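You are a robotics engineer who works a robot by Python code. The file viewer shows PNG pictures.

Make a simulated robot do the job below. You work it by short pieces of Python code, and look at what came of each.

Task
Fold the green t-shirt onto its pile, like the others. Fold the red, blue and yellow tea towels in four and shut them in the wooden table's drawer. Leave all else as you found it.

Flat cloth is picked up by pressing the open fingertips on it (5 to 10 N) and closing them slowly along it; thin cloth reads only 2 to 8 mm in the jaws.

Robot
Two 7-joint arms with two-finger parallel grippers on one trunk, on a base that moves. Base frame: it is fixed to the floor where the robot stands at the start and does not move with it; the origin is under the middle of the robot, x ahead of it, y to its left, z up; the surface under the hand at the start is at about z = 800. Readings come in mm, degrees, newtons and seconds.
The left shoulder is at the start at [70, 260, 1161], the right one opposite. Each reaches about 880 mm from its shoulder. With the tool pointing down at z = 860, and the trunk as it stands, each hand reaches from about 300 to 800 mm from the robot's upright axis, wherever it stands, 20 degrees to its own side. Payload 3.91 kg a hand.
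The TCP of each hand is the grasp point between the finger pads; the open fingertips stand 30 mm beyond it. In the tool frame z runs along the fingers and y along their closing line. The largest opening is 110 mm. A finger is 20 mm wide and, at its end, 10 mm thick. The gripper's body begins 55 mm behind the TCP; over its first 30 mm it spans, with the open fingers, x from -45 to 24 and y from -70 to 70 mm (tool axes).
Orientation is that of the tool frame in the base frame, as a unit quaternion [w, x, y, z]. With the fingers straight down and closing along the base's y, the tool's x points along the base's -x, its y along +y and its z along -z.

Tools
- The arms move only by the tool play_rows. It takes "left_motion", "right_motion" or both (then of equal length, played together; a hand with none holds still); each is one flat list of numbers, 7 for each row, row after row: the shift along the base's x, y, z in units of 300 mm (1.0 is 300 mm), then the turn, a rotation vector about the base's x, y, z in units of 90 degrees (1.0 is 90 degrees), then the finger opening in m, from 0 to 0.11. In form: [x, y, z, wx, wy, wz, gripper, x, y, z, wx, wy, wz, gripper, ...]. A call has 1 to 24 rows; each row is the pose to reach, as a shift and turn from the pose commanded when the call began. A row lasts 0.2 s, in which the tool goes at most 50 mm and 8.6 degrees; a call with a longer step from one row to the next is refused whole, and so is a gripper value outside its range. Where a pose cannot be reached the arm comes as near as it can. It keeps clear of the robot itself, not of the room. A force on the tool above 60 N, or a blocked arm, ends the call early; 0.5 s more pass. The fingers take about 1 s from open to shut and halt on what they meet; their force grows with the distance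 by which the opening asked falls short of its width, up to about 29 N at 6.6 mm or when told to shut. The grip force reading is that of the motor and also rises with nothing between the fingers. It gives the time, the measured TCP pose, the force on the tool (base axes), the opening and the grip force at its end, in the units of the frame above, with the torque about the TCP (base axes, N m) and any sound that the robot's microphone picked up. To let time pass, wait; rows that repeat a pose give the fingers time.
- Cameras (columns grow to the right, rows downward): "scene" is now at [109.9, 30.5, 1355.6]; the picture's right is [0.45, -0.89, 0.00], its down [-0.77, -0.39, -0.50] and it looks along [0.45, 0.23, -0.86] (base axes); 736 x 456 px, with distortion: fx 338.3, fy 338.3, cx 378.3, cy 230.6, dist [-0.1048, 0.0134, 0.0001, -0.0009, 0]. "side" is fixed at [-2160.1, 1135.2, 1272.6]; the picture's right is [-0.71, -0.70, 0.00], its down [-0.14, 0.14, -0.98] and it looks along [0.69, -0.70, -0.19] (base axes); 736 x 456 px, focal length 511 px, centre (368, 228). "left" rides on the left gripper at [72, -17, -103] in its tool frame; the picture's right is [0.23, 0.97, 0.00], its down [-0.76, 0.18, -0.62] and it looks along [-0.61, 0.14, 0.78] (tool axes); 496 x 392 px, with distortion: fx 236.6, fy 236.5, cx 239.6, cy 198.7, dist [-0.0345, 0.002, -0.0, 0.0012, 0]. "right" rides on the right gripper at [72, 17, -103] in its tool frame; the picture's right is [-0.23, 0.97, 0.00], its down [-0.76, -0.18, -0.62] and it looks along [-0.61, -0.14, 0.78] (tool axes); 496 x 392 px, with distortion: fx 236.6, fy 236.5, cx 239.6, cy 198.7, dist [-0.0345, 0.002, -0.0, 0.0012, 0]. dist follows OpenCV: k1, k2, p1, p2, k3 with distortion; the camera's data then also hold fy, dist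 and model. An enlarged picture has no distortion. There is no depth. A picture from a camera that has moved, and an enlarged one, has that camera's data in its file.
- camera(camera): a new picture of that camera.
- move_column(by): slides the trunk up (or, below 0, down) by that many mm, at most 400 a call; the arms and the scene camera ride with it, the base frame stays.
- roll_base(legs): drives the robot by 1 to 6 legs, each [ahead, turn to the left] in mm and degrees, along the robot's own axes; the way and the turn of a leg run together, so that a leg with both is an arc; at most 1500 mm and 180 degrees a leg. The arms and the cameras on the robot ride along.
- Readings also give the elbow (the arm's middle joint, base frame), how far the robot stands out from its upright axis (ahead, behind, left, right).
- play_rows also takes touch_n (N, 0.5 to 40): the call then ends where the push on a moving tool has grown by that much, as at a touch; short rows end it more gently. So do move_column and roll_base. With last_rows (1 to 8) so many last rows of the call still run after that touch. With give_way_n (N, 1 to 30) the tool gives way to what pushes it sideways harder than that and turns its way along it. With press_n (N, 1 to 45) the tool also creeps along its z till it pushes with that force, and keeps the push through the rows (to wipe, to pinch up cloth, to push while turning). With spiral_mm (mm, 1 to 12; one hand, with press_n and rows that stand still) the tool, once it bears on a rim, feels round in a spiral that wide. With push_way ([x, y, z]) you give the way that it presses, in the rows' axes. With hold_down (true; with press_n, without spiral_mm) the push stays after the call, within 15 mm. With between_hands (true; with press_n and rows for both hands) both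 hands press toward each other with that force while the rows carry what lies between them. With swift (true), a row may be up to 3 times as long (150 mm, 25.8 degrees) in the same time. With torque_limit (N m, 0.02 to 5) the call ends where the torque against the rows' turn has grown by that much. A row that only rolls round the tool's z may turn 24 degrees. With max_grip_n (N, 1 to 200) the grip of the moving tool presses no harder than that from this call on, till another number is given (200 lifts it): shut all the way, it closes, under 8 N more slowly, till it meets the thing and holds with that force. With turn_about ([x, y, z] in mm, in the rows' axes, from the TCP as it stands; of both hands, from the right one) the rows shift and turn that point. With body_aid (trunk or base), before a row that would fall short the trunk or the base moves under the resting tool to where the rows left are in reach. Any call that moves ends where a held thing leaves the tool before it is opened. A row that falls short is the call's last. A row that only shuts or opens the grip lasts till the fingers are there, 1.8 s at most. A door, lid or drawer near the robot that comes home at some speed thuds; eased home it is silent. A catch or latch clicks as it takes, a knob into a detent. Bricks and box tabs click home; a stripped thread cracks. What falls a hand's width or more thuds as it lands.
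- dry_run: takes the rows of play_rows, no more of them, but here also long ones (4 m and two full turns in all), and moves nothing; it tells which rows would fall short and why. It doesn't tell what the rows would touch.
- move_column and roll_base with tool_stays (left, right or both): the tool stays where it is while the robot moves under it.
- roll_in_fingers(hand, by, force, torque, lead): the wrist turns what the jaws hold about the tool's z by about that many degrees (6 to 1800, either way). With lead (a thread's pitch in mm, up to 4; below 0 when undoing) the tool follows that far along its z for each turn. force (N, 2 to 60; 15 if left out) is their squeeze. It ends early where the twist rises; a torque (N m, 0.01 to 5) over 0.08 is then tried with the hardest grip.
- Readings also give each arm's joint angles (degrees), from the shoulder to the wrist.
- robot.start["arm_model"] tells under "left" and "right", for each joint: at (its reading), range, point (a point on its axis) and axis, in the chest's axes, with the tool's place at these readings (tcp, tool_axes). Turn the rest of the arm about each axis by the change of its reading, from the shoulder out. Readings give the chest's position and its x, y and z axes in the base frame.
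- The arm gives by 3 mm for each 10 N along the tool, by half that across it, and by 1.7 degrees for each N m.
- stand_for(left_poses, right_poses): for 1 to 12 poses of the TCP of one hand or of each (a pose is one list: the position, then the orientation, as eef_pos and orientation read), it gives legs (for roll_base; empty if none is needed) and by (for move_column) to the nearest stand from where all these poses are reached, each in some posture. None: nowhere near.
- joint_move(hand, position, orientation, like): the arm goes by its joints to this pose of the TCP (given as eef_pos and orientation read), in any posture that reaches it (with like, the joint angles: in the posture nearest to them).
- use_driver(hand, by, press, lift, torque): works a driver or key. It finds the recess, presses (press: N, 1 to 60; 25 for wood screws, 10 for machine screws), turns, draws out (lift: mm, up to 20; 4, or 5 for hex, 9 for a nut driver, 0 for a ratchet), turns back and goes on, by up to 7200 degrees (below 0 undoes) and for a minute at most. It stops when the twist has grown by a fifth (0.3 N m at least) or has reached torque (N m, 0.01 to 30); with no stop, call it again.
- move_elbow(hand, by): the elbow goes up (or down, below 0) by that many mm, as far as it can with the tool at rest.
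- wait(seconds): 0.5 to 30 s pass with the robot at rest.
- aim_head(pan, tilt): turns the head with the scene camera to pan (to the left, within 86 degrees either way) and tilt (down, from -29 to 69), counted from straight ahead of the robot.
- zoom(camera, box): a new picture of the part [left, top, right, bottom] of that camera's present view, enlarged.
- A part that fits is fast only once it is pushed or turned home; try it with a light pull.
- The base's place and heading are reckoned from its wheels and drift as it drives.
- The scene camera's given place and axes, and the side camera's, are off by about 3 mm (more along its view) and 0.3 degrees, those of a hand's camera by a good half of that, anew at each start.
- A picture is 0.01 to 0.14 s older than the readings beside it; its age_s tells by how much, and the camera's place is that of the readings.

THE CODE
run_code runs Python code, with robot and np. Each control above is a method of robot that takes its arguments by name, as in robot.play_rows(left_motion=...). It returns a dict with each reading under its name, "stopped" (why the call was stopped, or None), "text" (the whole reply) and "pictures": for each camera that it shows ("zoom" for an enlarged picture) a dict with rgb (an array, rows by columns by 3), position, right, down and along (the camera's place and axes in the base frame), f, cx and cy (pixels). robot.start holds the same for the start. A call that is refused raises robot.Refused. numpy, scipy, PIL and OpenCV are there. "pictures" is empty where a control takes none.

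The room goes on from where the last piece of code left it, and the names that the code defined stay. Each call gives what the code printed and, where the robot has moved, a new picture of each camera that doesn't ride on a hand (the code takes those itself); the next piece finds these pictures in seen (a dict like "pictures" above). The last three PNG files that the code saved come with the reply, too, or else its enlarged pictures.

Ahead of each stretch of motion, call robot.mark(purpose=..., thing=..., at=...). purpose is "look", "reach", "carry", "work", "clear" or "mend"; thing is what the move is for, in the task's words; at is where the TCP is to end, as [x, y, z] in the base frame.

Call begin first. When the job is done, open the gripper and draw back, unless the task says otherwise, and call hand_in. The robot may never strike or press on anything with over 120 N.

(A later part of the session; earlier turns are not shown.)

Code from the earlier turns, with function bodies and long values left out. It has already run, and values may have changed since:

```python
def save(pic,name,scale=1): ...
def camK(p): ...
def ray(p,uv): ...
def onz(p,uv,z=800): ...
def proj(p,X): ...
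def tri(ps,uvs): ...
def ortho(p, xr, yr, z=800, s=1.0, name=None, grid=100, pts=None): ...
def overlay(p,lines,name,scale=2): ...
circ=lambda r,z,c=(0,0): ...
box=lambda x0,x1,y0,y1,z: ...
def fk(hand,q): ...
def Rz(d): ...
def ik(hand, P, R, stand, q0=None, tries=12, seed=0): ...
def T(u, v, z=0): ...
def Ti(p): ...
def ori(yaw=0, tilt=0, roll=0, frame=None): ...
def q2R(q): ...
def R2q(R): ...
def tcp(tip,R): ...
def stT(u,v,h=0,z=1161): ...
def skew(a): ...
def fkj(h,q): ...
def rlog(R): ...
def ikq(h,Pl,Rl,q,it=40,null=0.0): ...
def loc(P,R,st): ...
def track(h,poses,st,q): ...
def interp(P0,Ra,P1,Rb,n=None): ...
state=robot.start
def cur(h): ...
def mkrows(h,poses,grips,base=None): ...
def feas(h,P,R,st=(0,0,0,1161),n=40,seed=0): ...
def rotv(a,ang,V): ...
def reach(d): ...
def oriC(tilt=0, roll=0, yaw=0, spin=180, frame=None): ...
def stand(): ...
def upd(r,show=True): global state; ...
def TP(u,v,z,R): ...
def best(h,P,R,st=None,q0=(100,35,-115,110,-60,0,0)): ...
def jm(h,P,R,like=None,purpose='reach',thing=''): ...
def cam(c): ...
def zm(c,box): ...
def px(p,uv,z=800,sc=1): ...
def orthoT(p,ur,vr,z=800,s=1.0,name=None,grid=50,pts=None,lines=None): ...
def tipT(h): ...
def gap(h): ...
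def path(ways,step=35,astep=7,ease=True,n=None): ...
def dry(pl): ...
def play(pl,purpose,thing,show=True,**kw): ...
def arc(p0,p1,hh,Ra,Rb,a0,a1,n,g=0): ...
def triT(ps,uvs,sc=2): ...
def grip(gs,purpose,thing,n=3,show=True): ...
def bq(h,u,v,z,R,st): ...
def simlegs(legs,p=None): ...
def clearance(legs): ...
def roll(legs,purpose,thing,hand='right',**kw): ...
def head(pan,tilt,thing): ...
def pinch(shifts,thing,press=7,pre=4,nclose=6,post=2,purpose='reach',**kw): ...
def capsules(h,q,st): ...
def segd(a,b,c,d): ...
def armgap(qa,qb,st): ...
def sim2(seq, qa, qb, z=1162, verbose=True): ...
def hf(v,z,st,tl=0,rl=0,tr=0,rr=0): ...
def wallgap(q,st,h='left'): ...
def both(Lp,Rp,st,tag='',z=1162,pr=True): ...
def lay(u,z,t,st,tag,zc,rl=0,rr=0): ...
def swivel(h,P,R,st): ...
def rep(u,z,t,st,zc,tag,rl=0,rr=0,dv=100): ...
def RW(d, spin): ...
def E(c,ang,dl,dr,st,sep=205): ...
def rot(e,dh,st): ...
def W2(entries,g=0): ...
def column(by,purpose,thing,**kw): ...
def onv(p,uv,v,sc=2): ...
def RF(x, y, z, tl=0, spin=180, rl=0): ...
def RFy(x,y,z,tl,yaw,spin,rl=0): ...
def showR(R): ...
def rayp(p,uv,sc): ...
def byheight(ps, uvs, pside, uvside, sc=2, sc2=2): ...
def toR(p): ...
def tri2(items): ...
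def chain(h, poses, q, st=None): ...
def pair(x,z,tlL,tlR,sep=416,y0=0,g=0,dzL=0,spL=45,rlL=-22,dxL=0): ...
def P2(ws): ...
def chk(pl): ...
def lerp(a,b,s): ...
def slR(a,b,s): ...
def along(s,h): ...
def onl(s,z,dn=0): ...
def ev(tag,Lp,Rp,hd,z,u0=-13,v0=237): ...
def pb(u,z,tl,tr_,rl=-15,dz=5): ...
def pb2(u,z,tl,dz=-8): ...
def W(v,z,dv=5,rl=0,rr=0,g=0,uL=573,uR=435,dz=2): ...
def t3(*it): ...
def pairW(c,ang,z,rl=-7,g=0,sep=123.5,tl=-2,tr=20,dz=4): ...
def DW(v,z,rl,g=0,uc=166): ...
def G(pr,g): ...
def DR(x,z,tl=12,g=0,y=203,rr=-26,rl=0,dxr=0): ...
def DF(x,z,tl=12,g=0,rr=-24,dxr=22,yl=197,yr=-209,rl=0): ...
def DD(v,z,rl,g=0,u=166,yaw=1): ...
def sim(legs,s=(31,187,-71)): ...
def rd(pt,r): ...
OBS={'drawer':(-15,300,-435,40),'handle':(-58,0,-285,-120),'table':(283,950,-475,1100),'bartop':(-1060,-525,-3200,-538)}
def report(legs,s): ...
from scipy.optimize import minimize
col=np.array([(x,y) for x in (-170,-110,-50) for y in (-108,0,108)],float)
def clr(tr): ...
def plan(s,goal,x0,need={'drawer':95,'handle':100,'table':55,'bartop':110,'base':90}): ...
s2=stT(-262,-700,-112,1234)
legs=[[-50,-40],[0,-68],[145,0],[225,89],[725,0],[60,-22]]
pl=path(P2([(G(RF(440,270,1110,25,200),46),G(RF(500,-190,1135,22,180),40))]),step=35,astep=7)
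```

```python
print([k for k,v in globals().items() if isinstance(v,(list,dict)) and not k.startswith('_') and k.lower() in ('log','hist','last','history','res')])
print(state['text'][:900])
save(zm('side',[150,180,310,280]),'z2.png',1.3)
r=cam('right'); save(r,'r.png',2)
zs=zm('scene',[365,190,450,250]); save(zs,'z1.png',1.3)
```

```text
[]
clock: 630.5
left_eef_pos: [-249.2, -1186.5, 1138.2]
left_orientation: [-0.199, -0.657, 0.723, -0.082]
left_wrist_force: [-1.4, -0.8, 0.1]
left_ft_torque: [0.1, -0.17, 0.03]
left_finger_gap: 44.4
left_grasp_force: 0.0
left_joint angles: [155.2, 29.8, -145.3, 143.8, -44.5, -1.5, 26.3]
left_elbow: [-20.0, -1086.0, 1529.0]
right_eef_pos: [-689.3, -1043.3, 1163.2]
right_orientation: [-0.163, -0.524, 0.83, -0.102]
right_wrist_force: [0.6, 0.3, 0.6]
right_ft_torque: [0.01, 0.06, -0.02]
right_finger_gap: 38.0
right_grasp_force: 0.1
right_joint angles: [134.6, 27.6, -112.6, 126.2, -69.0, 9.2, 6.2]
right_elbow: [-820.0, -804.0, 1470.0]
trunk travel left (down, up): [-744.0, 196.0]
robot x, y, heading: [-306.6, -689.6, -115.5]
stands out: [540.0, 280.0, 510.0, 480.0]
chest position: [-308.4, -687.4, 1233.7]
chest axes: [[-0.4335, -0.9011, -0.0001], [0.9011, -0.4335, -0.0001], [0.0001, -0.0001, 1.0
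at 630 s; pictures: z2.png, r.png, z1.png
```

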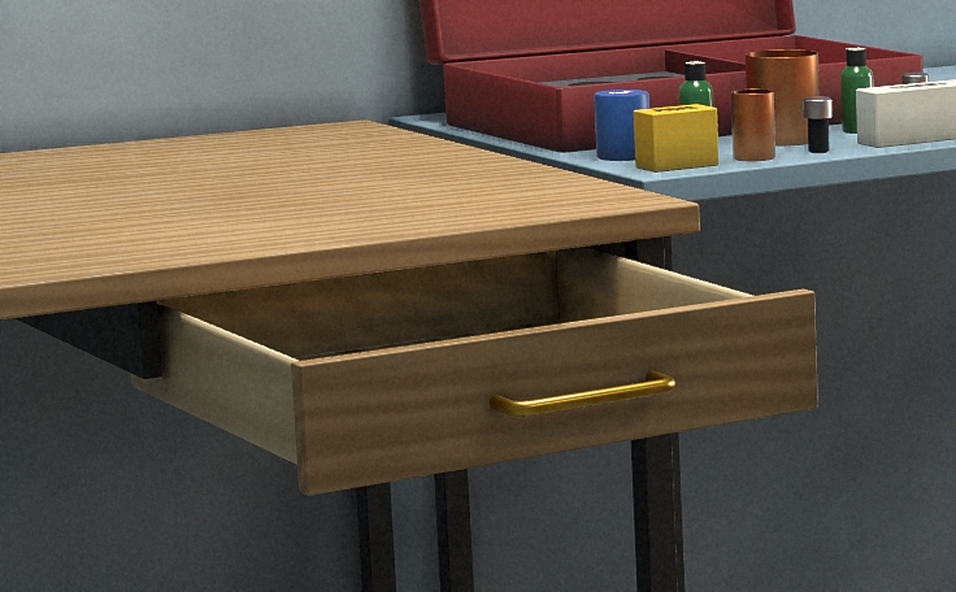

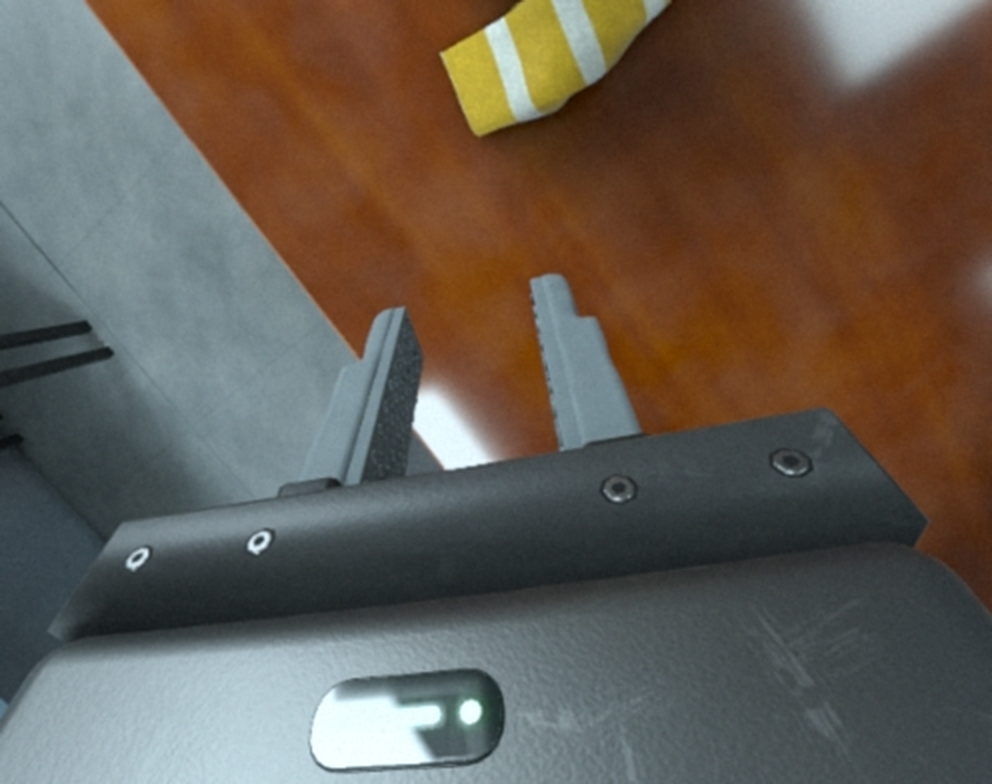

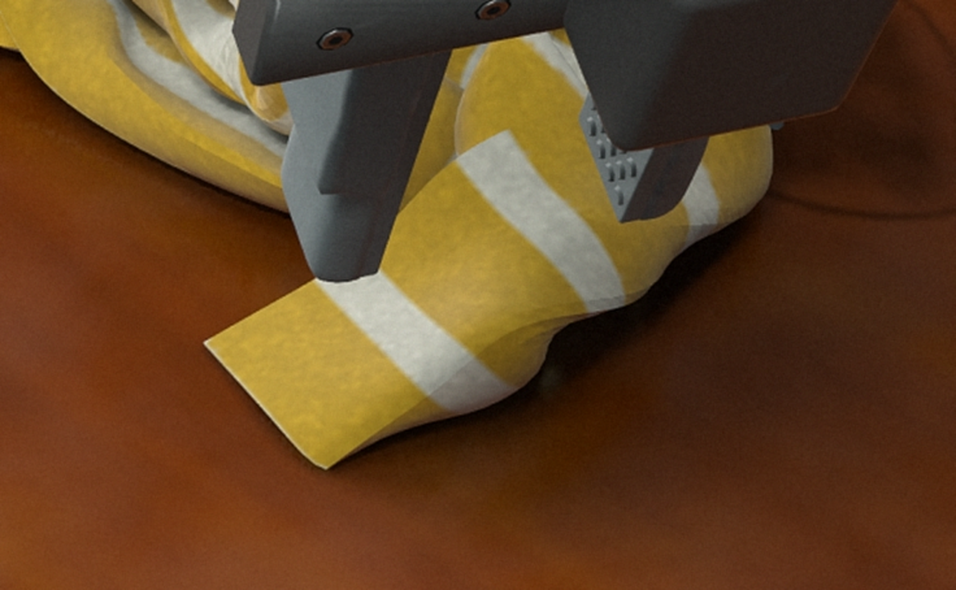

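```python
for n,a,b in [('corner',(205,343),(442,54)),('edge fold',(326,468),(478,136)),('s1 hem',(316,281),(485,30)),('s1 hem2',(380,252),(504,17))]:
    print(n,tri2([(zs,a,1.3),(r,b,2)]))
print('sound' in state['text'])
zd=zm('side',[478,168,508,192]); save(zd,'z2.png',1.3)
```

```text
corner (array([ -631.5, -1232.8,  1002.6]), [2.2, 2.2])
edge fold (array([ -626.7, -1188.8,  1002.2]), [2.7, 2.7])
s1 hem (array([ -654.9, -1225.8,  1011.8]), [2.4, 2.4])
s1 hem2 (array([ -665.9, -1221.6,  1017.3]), [4.4, 4.4])
False
at 630 s; pictures: z2.png
```

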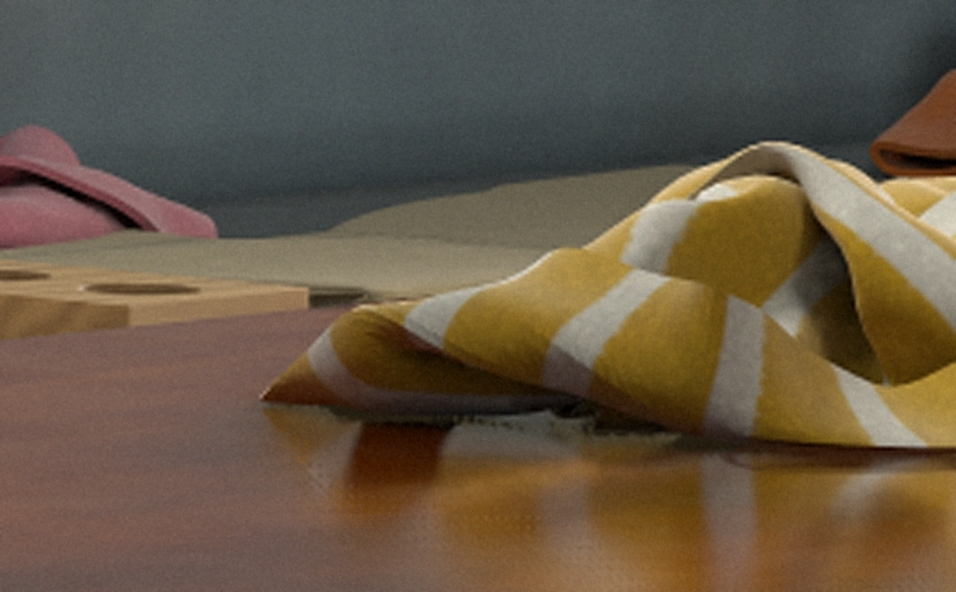

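```python
r_old=r; zs_old=zs
RY=oriC(4,0,-97,180)
pl=path({'right':[((-635,-1205,1090),oriC(10,0,-101,180),40),((-645,-1222,1045),RY,40)]},step=25,astep=6)
if chk(pl):
    play(pl,'reach','yellow tea towel')
    r=cam('right'); save(r,'r.png',2)
```

```text
dry(9 rows): every row is in reach
t=633.4 stopped: None | base uv [-240. -716.] hd -110.0 chest z 1234.3
   left tip uvz [ -139.8 -1216.8  1111. ] F [-1.4, -0.7, -0.1] gap 44.4 grip 0.0 q [ 155   30 -145  144  -44   -2   26]
   right tip uvz [ -644.1 -1223.3  1045. ] F [0.4, 0.2, 0.4] gap 38.0 grip 0.1 q [ 118   17 -125   82  -65   27  -40]
   ["right joints allow a turn about the tool's z of: [220.0, -140.0]"]
at 633 s; pictures: scene, side, r.png
```

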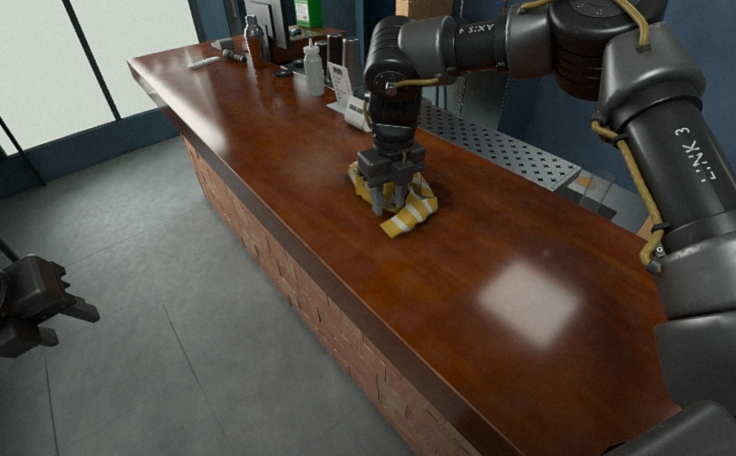

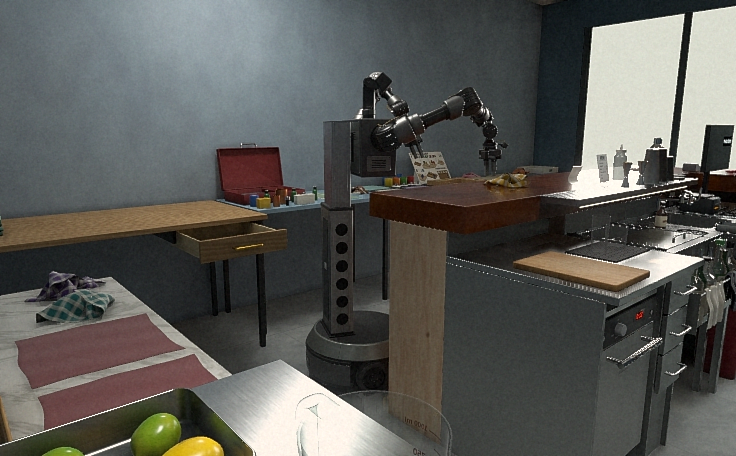

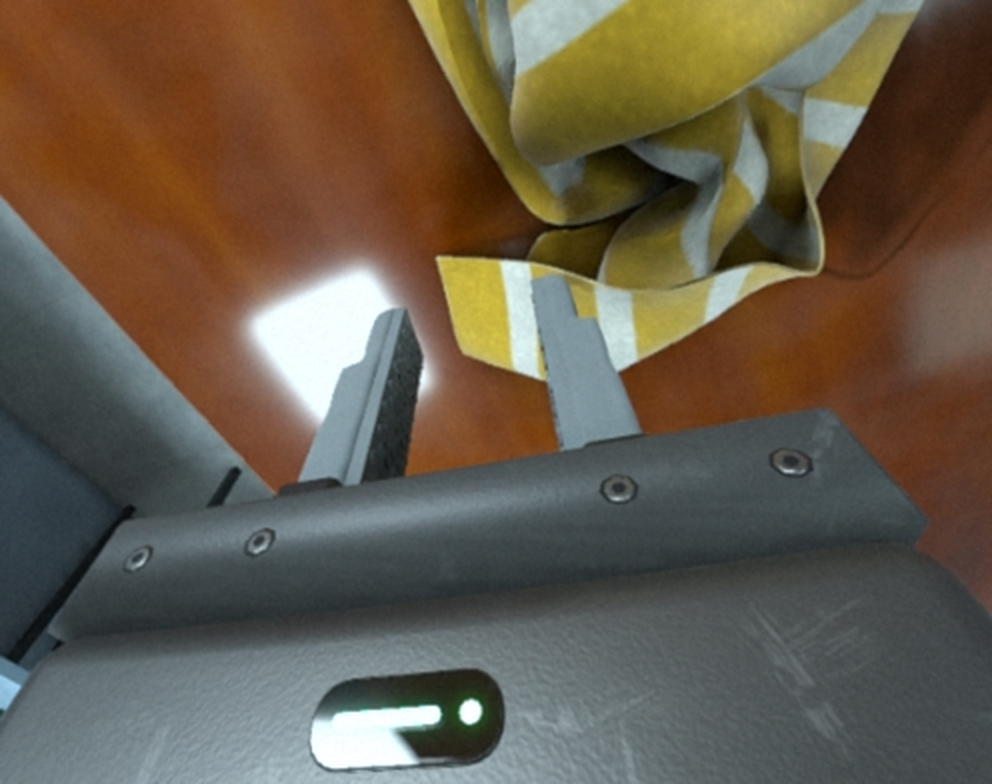

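```python
for n,a,b,c in [('corner',(205,343),(442,54),(437,256)),('edge fold',(326,468),(478,136),(463,353)),('s1 hem',(316,281),(485,30),(500,258))]:
    print(n,tri2([(r_old,b,2),(r,c,2)]),tri2([(zs_old,a,1.3),(r,c,2)]))
print('under edge',px(r,[(530,250),(545,232)],997,2).round())
```

```text
corner (array([ -630.2, -1235.3,  1001.2]), [0.1, 0.1]) (array([ -631.8, -1233.8,  1000.8]), [2.3, 2.3])
edge fold (array([ -624.5, -1191.5,  1000.8]), [0.6, 0.6]) (array([ -626.4, -1189.5,  1000.6]), [3.3, 3.3])
s1 hem (array([ -653.6, -1228.8,  1009.4]), [0.2, 0.2]) (array([ -655.6, -1227.1,  1009.2]), [2.7, 2.7])
under edge [[ -665. -1224.   997.]
 [ -672. -1229.   997.]]
at 633 s; pictures: none, as the robot has not moved
```

```python
RY=oriC(3,0,-97,180)
pl=path({'right':[((-637,-1224,1007),RY,31)]},step=12,astep=6)
play(pl,'reach','yellow tea towel',show=False)
pinch({'right':(-13,2)},'yellow tea towel',press=7,nclose=6)
save(cam('right'),'r.png',2)
```

```text
t=637.5 stopped: None | base uv [-240. -716.] hd -110.0 chest z 1234.3
   left tip uvz [ -139.1 -1216.3  1111.2] F [-1.2, -0.4, 0.1] gap 44.4 grip 0.1 q [ 155   30 -145  144  -44   -2   26]
   right tip uvz [ -648.9 -1222.2  1003.3] F [2.3, -0.1, 6.5] gap 0.0 grip 22.8 q [ 114   18 -126   81  -63   24  -40]
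   ["right joints allow a turn about the tool's z of: [220.0, -140.0]"]
at 638 s; pictures: scene, side, r.png
```

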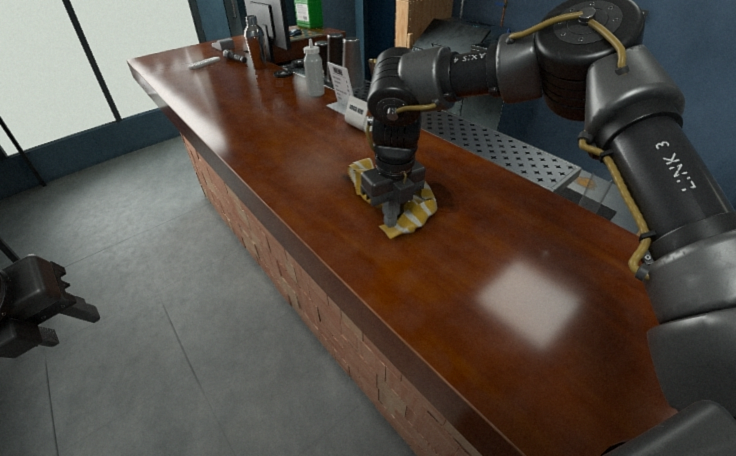

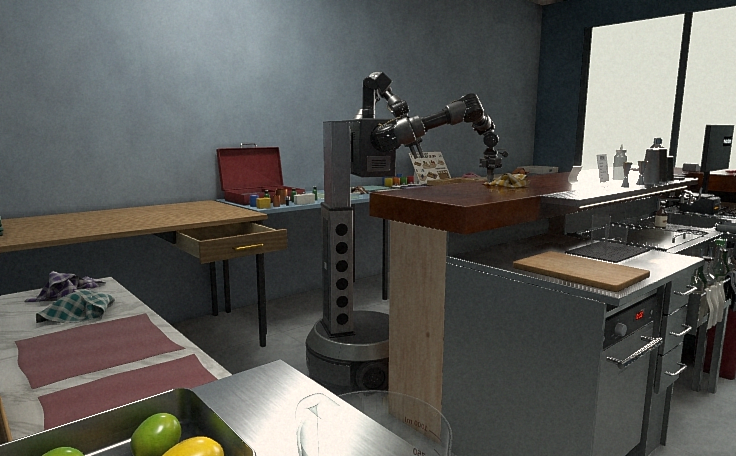

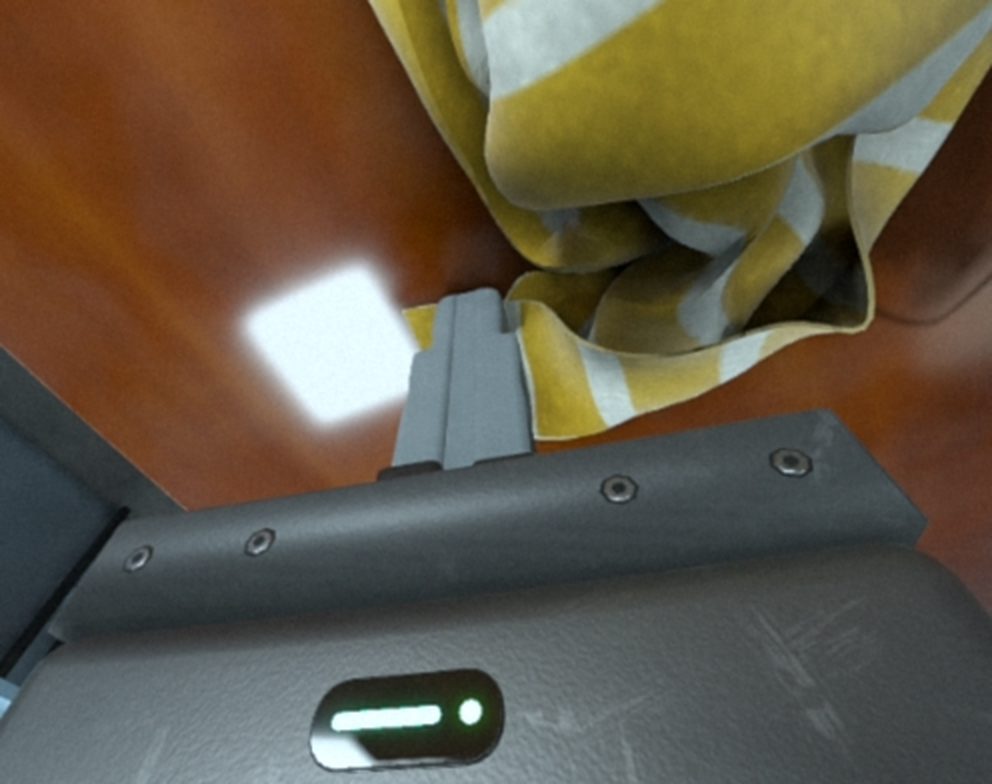

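```python
RY2=oriC(2,-10,-97,180)
pl=path({'right':[((-645,-1223,1012),oriC(3,-4,-97,180),20),((-637,-1224,1010),RY2,32),((-637,-1224,1005),RY2,32)]},n=6)
play(pl,'mend','yellow tea towel',show=False)
save(cam('right'),'r0.png',1.5)
pinch({'right':(-12,2)},'yellow tea towel',press=8,nclose=7,purpose='mend')
save(cam('right'),'r.png',1.5)
```

```text
t=641.8 stopped: None | base uv [-240. -716.] hd -110.0 chest z 1234.4
   left tip uvz [ -138.2 -1216.   1111.2] F [-1.0, -0.6, -0.1] gap 44.4 grip 0.0 q [ 155   30 -145  144  -44   -2   26]
   right tip uvz [ -646.9 -1222.   1002.5] F [6.1, -0.5, 8.5] gap 2.0 grip 5.1 q [ 114   11 -128   80  -68   21  -38]
   ["right joints allow a turn about the tool's z of: [210.0, -140.0]"]
at 642 s; pictures: scene, side, r0.png, r.png
```

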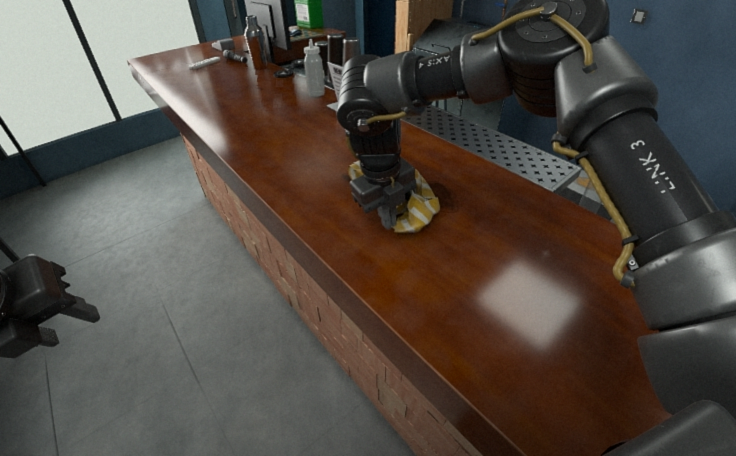

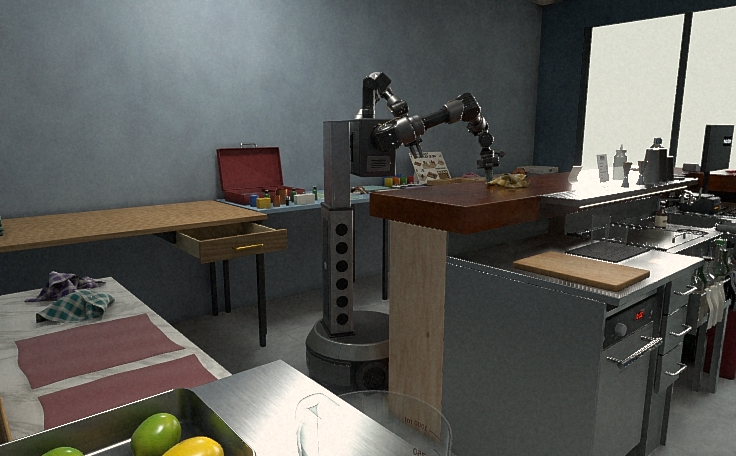

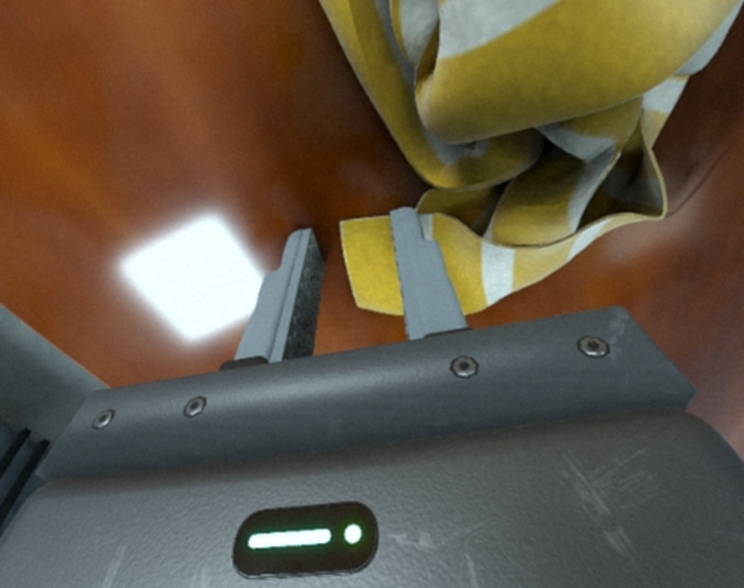

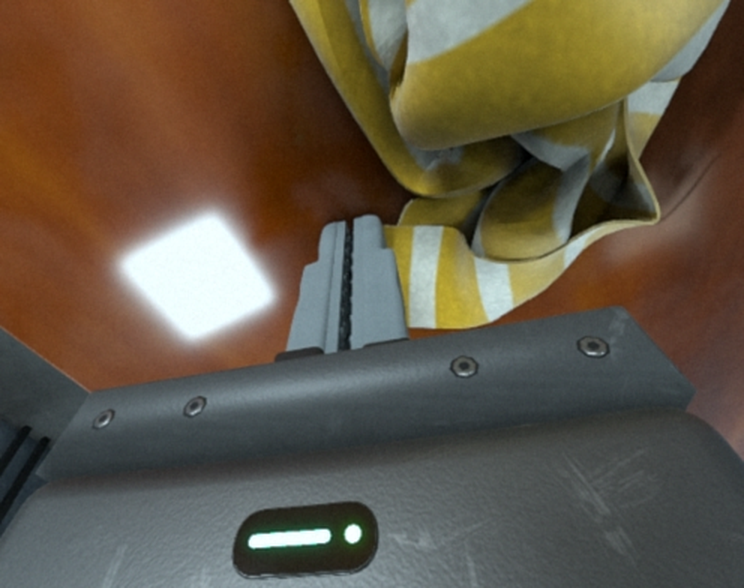

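```python
pl=path({'right':[((-648,-1224,1045),RY2,0)]},step=14)
play(pl,'carry','yellow tea towel')
save(zm('right',[170,90,370,250]),'r.png',2)
save(zm('scene',[350,165,450,250]),'z1.png',1.3)
```

```text
t=643.6 stopped: None | base uv [-240. -716.] hd -110.0 chest z 1234.3
   left tip uvz [ -139.9 -1216.9  1111. ] F [-1.4, -0.6, -0.2] gap 44.4 grip 0.1 q [ 155   30 -145  144  -44   -2   26]
   right tip uvz [ -651.7 -1224.   1041.3] F [0.5, 0.2, 0.4] gap 2.0 grip 5.4 q [ 118   10 -128   78  -71   25  -40]
   ["right joints allow a turn about the tool's z of: [210.0, -140.0]"]
at 644 s; pictures: scene, side, r.png, z1.png
```

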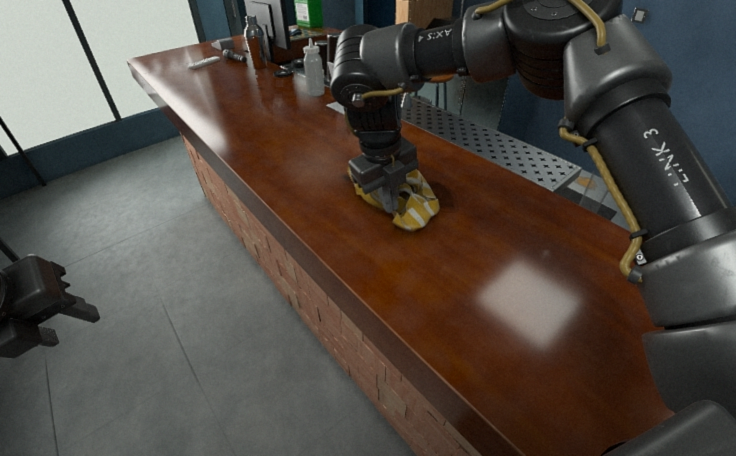

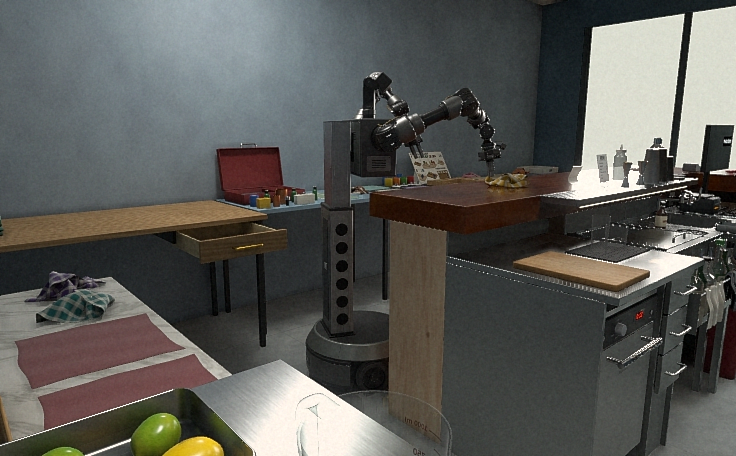

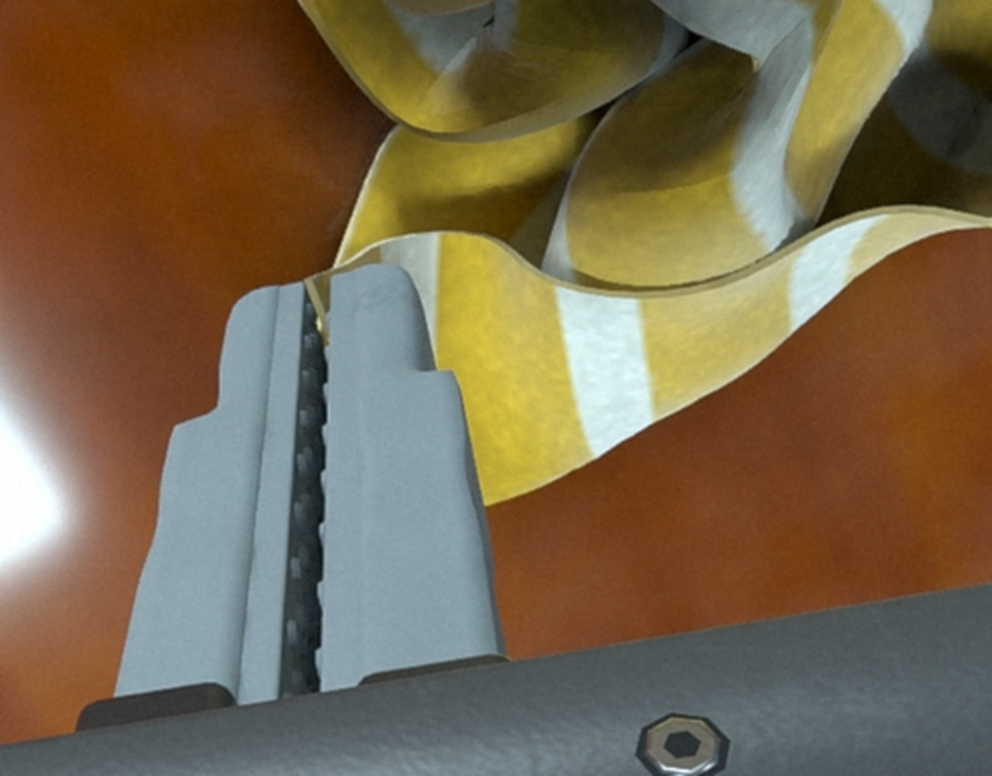

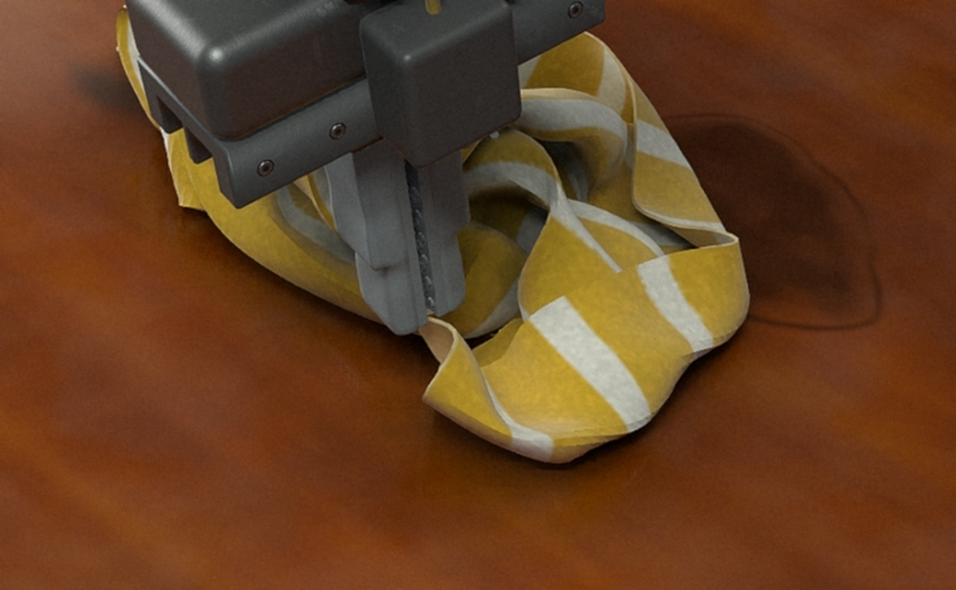

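```python
pl=path({'right':[((-672,-1232,1180),oriC(16,-6,-102,180),0),((-690,-1235,1340),oriC(42,0,-106,180),0),((-680,-1235,1490),oriC(66,0,-106,180),0)]},step=28,astep=6)
print(len(pl['right'][0]))
if chk(pl):
    play(pl,'carry','yellow tea towel')
    save(cam('right'),'r.png',1.5)
    save(zm('side',[440,40,570,200]),'z2.png',1.3)
```

```text
18
dry(18 rows): every row is in reach
t=646.3 stopped: stopped in row 12 (right hand): the held thing left the tool; the commanded pose is now the measured one | base uv [-240. -716.] hd -110.0 chest z 1234.4
   left tip uvz [ -139.6 -1217.2  1110.7] F [-1.1, -0.7, -0.5] gap 44.4 grip 0.1 q [ 155   30 -145  144  -44   -2   26]
   right tip uvz [ -688.8 -1234.9  1316.1] F [0.5, 0.0, 0.2] gap 0.0 grip 0.1 q [ 143   28 -117   91  -68   14  -32]
   ["right joints allow a turn about the tool's z of: [210.0, -150.0]", 'stopped in row 12 (right hand): the held thing left the tool; the commanded pose is now the measured one']
at 647 s; pictures: scene, side, r.png, z2.png
```

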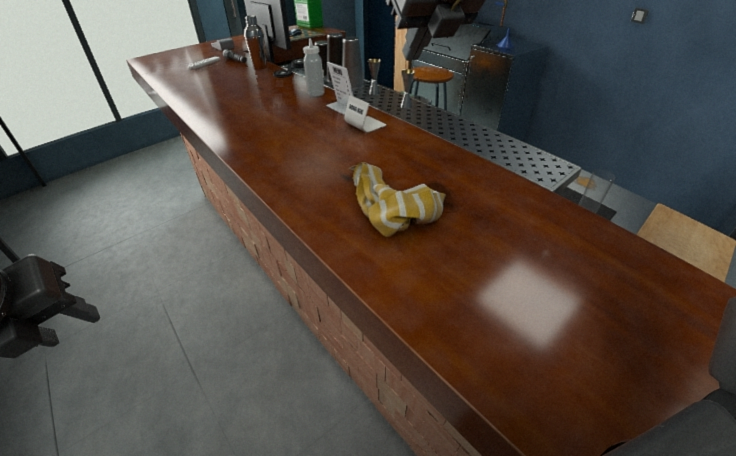

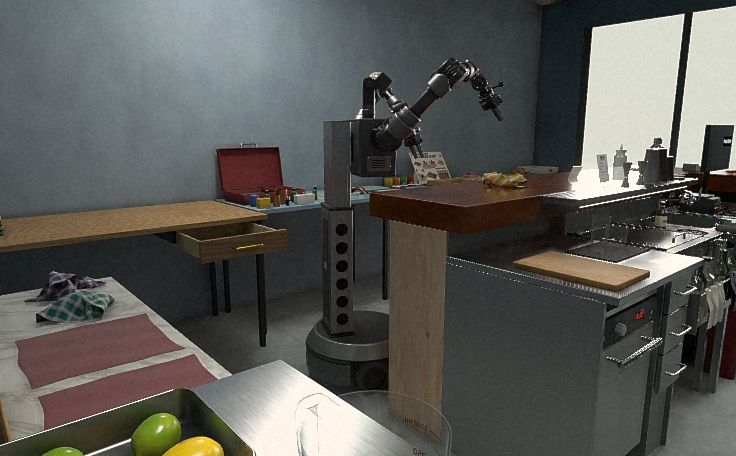

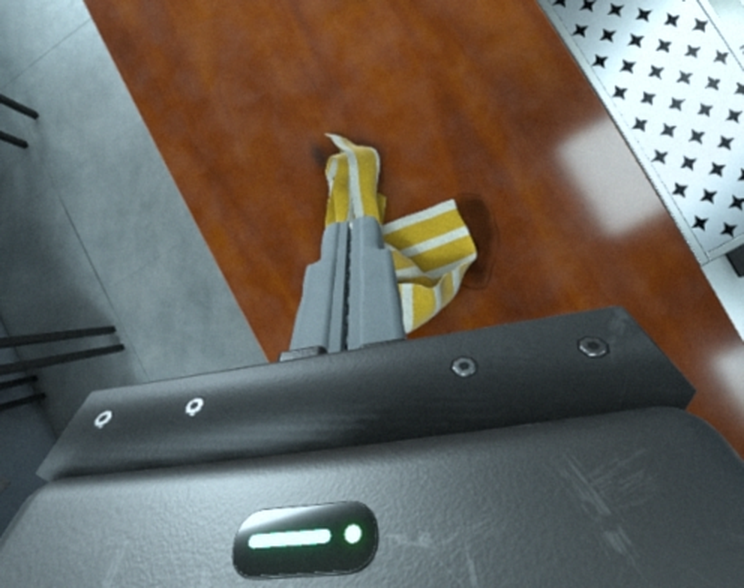

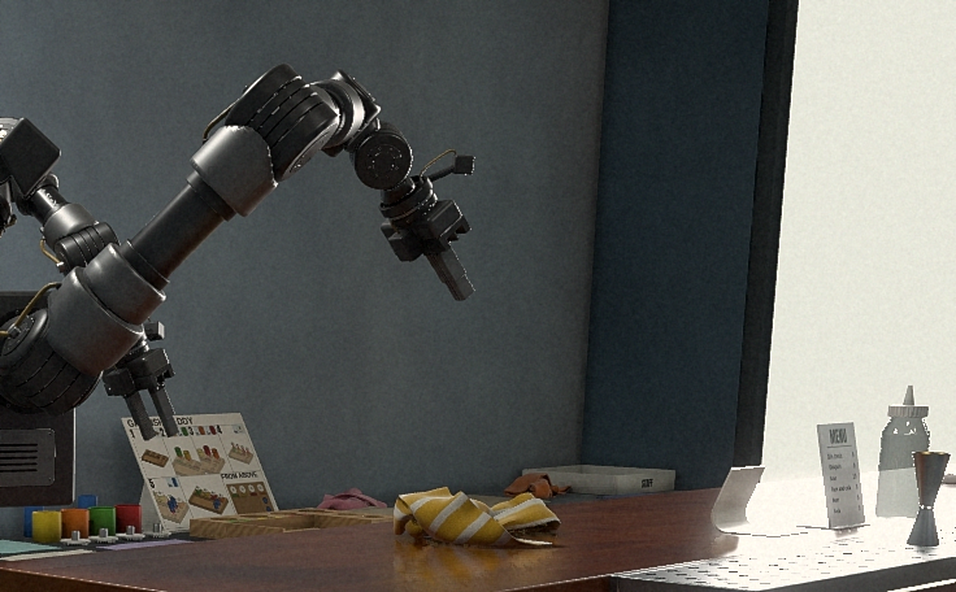

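```python
zr=zm('right',[190,70,340,230]); save(zr,'r.png',2)
zs=zm('scene',[340,150,460,245]); save(zs,'z1.png',1.3)
zd=zm('side',[470,160,540,200]); save(zd,'z2.png',1.3)
```

```text
at 647 s; pictures: r.png, z1.png, z2.png
```

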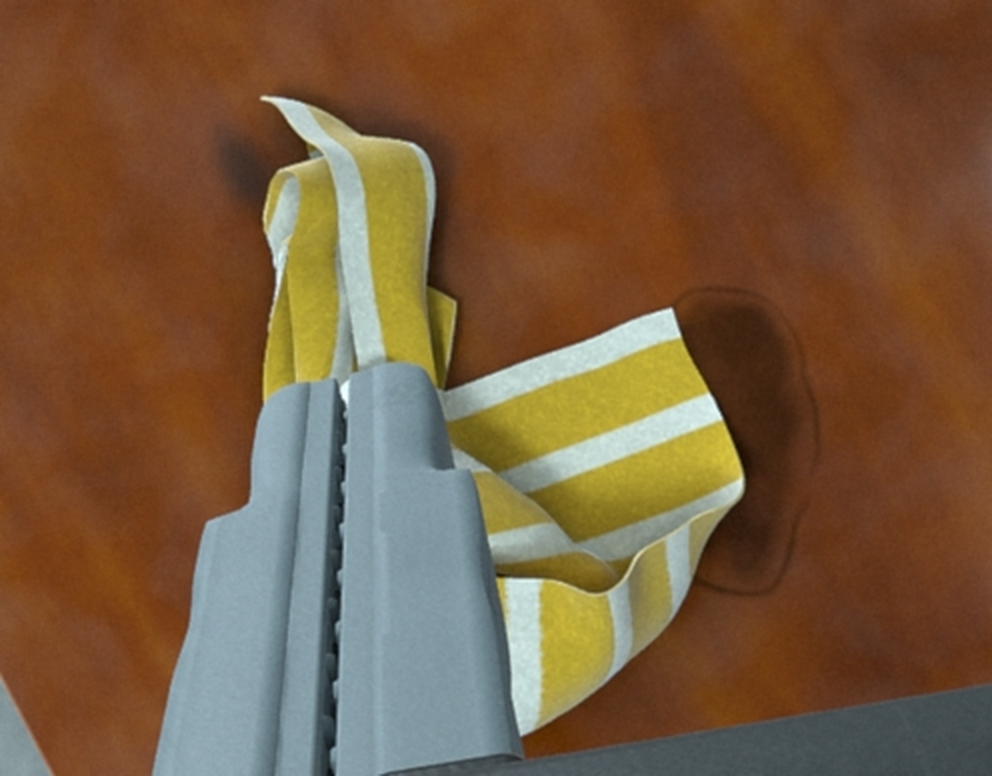

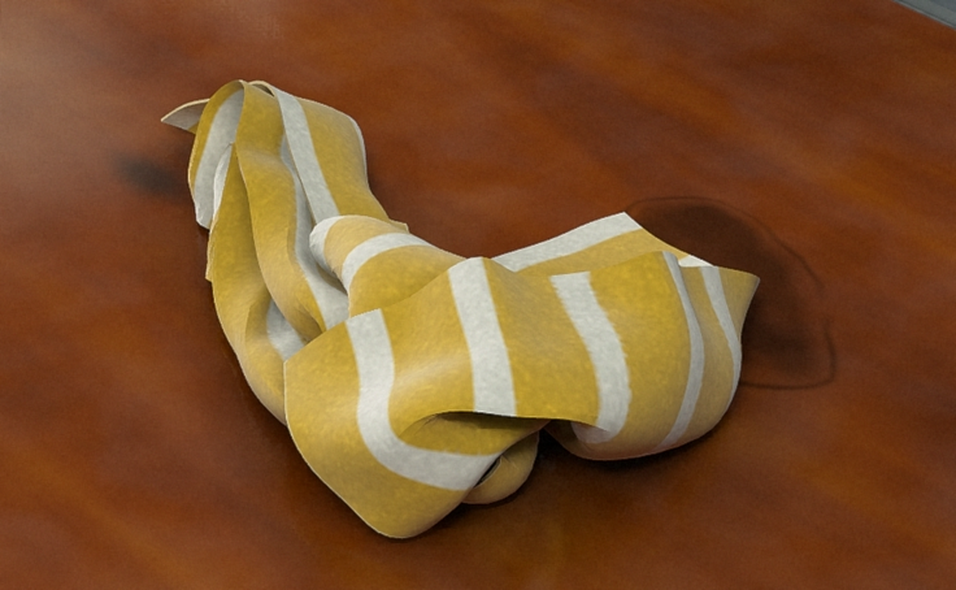

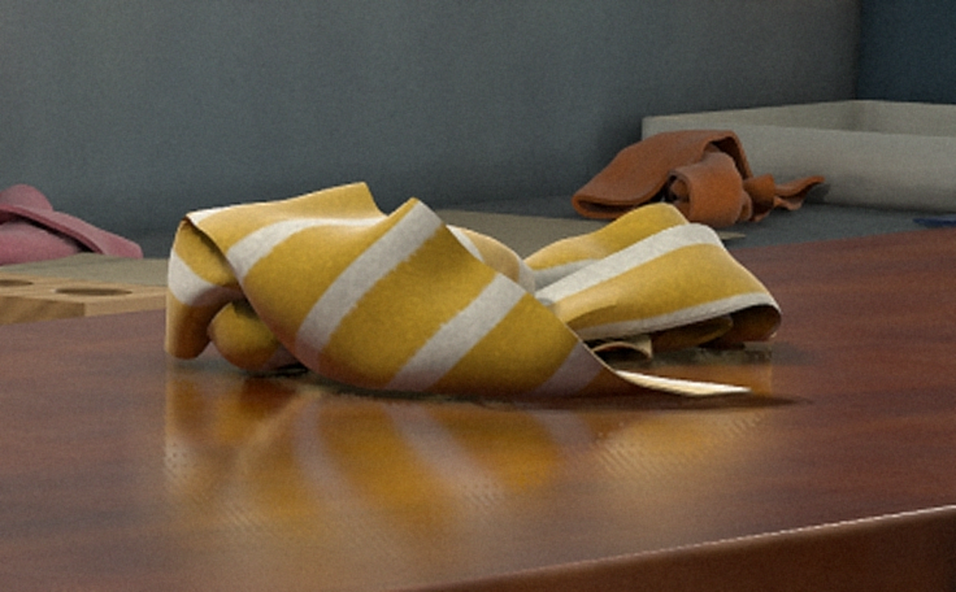

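```python
c=tri2([(zs,(626,212),1.3),(zr,(671,309),2)]); print('corner',c,toR(c[0]))
print('on plane',px(zr,[(671,309),(560,345),(443,392),(715,400),(744,487)],1003,2).round(1))
for d in (0,100,160):
    u0=-240+d*np.cos(np.radians(-110)); v0=-716+d*np.sin(np.radians(-110)); s2=stT(u0,v0,-110,1234)
    print(d,[ (round(float(e),1),q) for e,q in [bq('right',-820,-1275,1002,oriC(tl,0,yw,180),s2) for tl,yw in [(0,0),(-10,0),(0,180),(10,180)]]])
```

```text
corner (array([ -806.7, -1286.3,  1001.2]), [3.2, 3.2]) [ 730.5 -337.  1001.2]
on plane [[ -804.  -1288.3  1003. ]
 [ -759.1 -1295.6  1003. ]
 [ -708.9 -1300.3  1003. ]
 [ -803.5 -1247.9  1003. ]
 [ -798.5 -1211.9  1003. ]]
0 [(17.3, [104, 12, -144, 36, -63, 47, -169]), (8.3, [104, 9, -144, 36, -67, 39, -169]), (32.7, [94, 3, -144, 5, -81, 57, -14]), (7.7, [98, 4, -144, 18, -77, 44, -3])]
100 [(0.1, [114, 28, -133, 73, -66, 29, -157]), (0.1, [114, 26, -131, 78, -70, 19, -152]), (0.0, [110, 30, -123, 70, -75, 24, 18]), (0.0, [112, 28, -124, 76, -76, 15, 26])]
160 [(0.1, [116, 37, -126, 91, -70, 20, -149]), (0.1, [117, 33, -127, 96, -73, 12, -142]), (0.0, [114, 38, -121, 90, -74, 18, 29]), (0.0, [116, 34, -124, 96, -75, 11, 37])]
at 647 s; pictures: none, as the robot has not moved
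```

```python
roll([[120,0]],'mend','yellow tea towel')
RW=oriC(0,0,173,180)
pl=path({'right':[((-770,-1300,1160),oriC(14,0,-150,180),38),((-790,-1278,1055),RW,38)]},step=30,astep=7)
if chk(pl):
    play(pl,'mend','yellow tea towel')
    r=cam('right'); save(r,'r.png',2)
```

```text
t=648.4 stopped: None | base uv [-288. -831.] hd -110.5 chest z 1234.3
   left tip uvz [ -183.  -1333.1  1110. ] F [-1.1, -0.6, -0.6] gap 44.4 grip 0.1 q [ 155   30 -145  144  -44   -2   26]
   right tip uvz [ -732.6 -1350.9  1314.4] F [0.3, -0.2, 0.5] gap 0.0 grip 0.0 q [ 143   28 -117   91  -68   14  -32]
dry(15 rows): every row is in reach
t=651.8 stopped: None | base uv [-288. -831.] hd -110.5 chest z 1234.4
   left tip uvz [ -182.  -1330.8  1111.1] F [-1.2, -0.2, -0.1] gap 44.4 grip 0.1 q [ 155   30 -145  144  -44   -2   26]
   right tip uvz [ -788.9 -1275.1  1056. ] F [0.5, 0.0, 0.4] gap 36.0 grip 0.0 q [ 119   30 -124   82  -75   27   35]
   ["right joints allow a turn about the tool's z of: [140.0, -210.0]"]
at 652 s; pictures: scene, side, r.png
```

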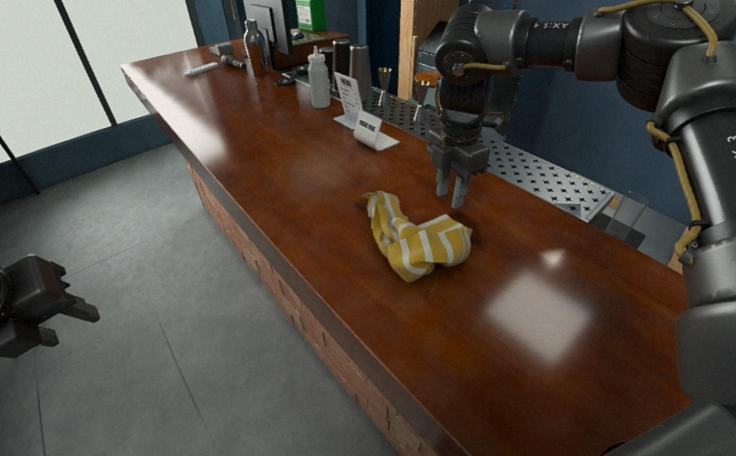

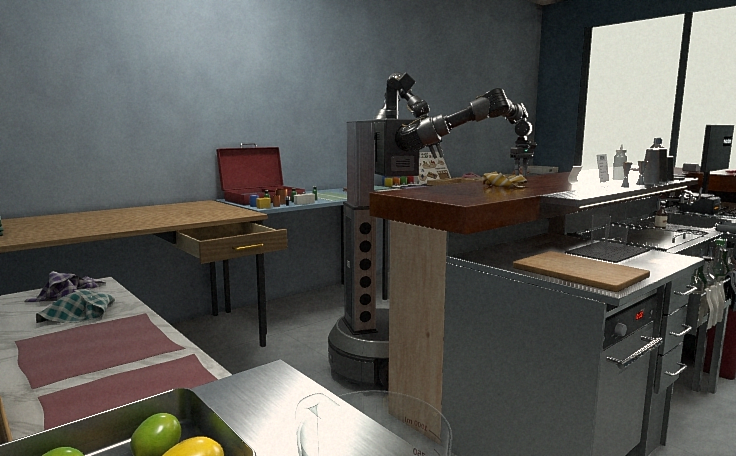

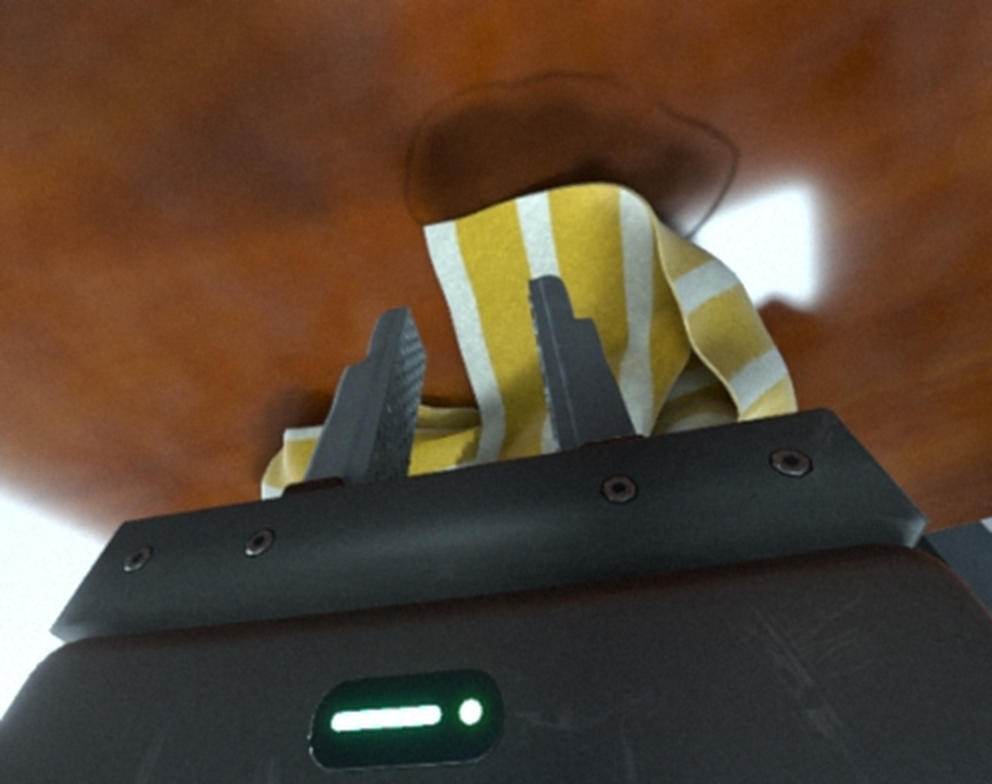

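```python
q=px(r,[(424,227),(470,380),(548,192)],1003,2); print(q.round(1))
c=q[0][:2]; d=q[1][:2]-c; d/=np.linalg.norm(d); nrm=np.array([-d[1],d[0]]); nrm*=np.sign(nrm[1])
ctr=c+15*d+15*nrm; yw=np.degrees(np.arctan2(-d[1],-d[0])); print(ctr,yw)
RW=oriC(0,-2,yw,180)
pl=path({'right':[((ctr[0],ctr[1],1008),RW,42)]},step=13,astep=6)
if chk(pl):
    play(pl,'mend','yellow tea towel',show=False)
    save(cam('right'),'r0.png',1.5)
    pinch({'right':tuple(19*nrm)},'yellow tea towel',press=8,nclose=7,purpose='mend')
    save(cam('right'),'r.png',1.5)
```

```text
[[ -808.  -1291.6  1003. ]
 [ -732.4 -1301.1  1003. ]
 [ -803.9 -1242.5  1003. ]]
[ -791.24683406 -1278.58725889] 172.83767564431625
dry(6 rows): every row is in reach
t=656.1 stopped: None | base uv [-288. -831.] hd -110.5 chest z 1234.3
   left tip uvz [ -181.4 -1330.6  1111.1] F [-1.0, -0.1, -0.1] gap 44.4 grip 0.1 q [ 155   30 -145  144  -44   -2   26]
   right tip uvz [ -788.5 -1261.4  1001.7] F [-0.7, -1.5, 10.2] gap 2.4 grip 28.8 q [ 114   31 -125   85  -72   24   37]
   ["right joints allow a turn about the tool's z of: [130.0, -210.0]"]
at 656 s; pictures: scene, side, r0.png, r.png
```

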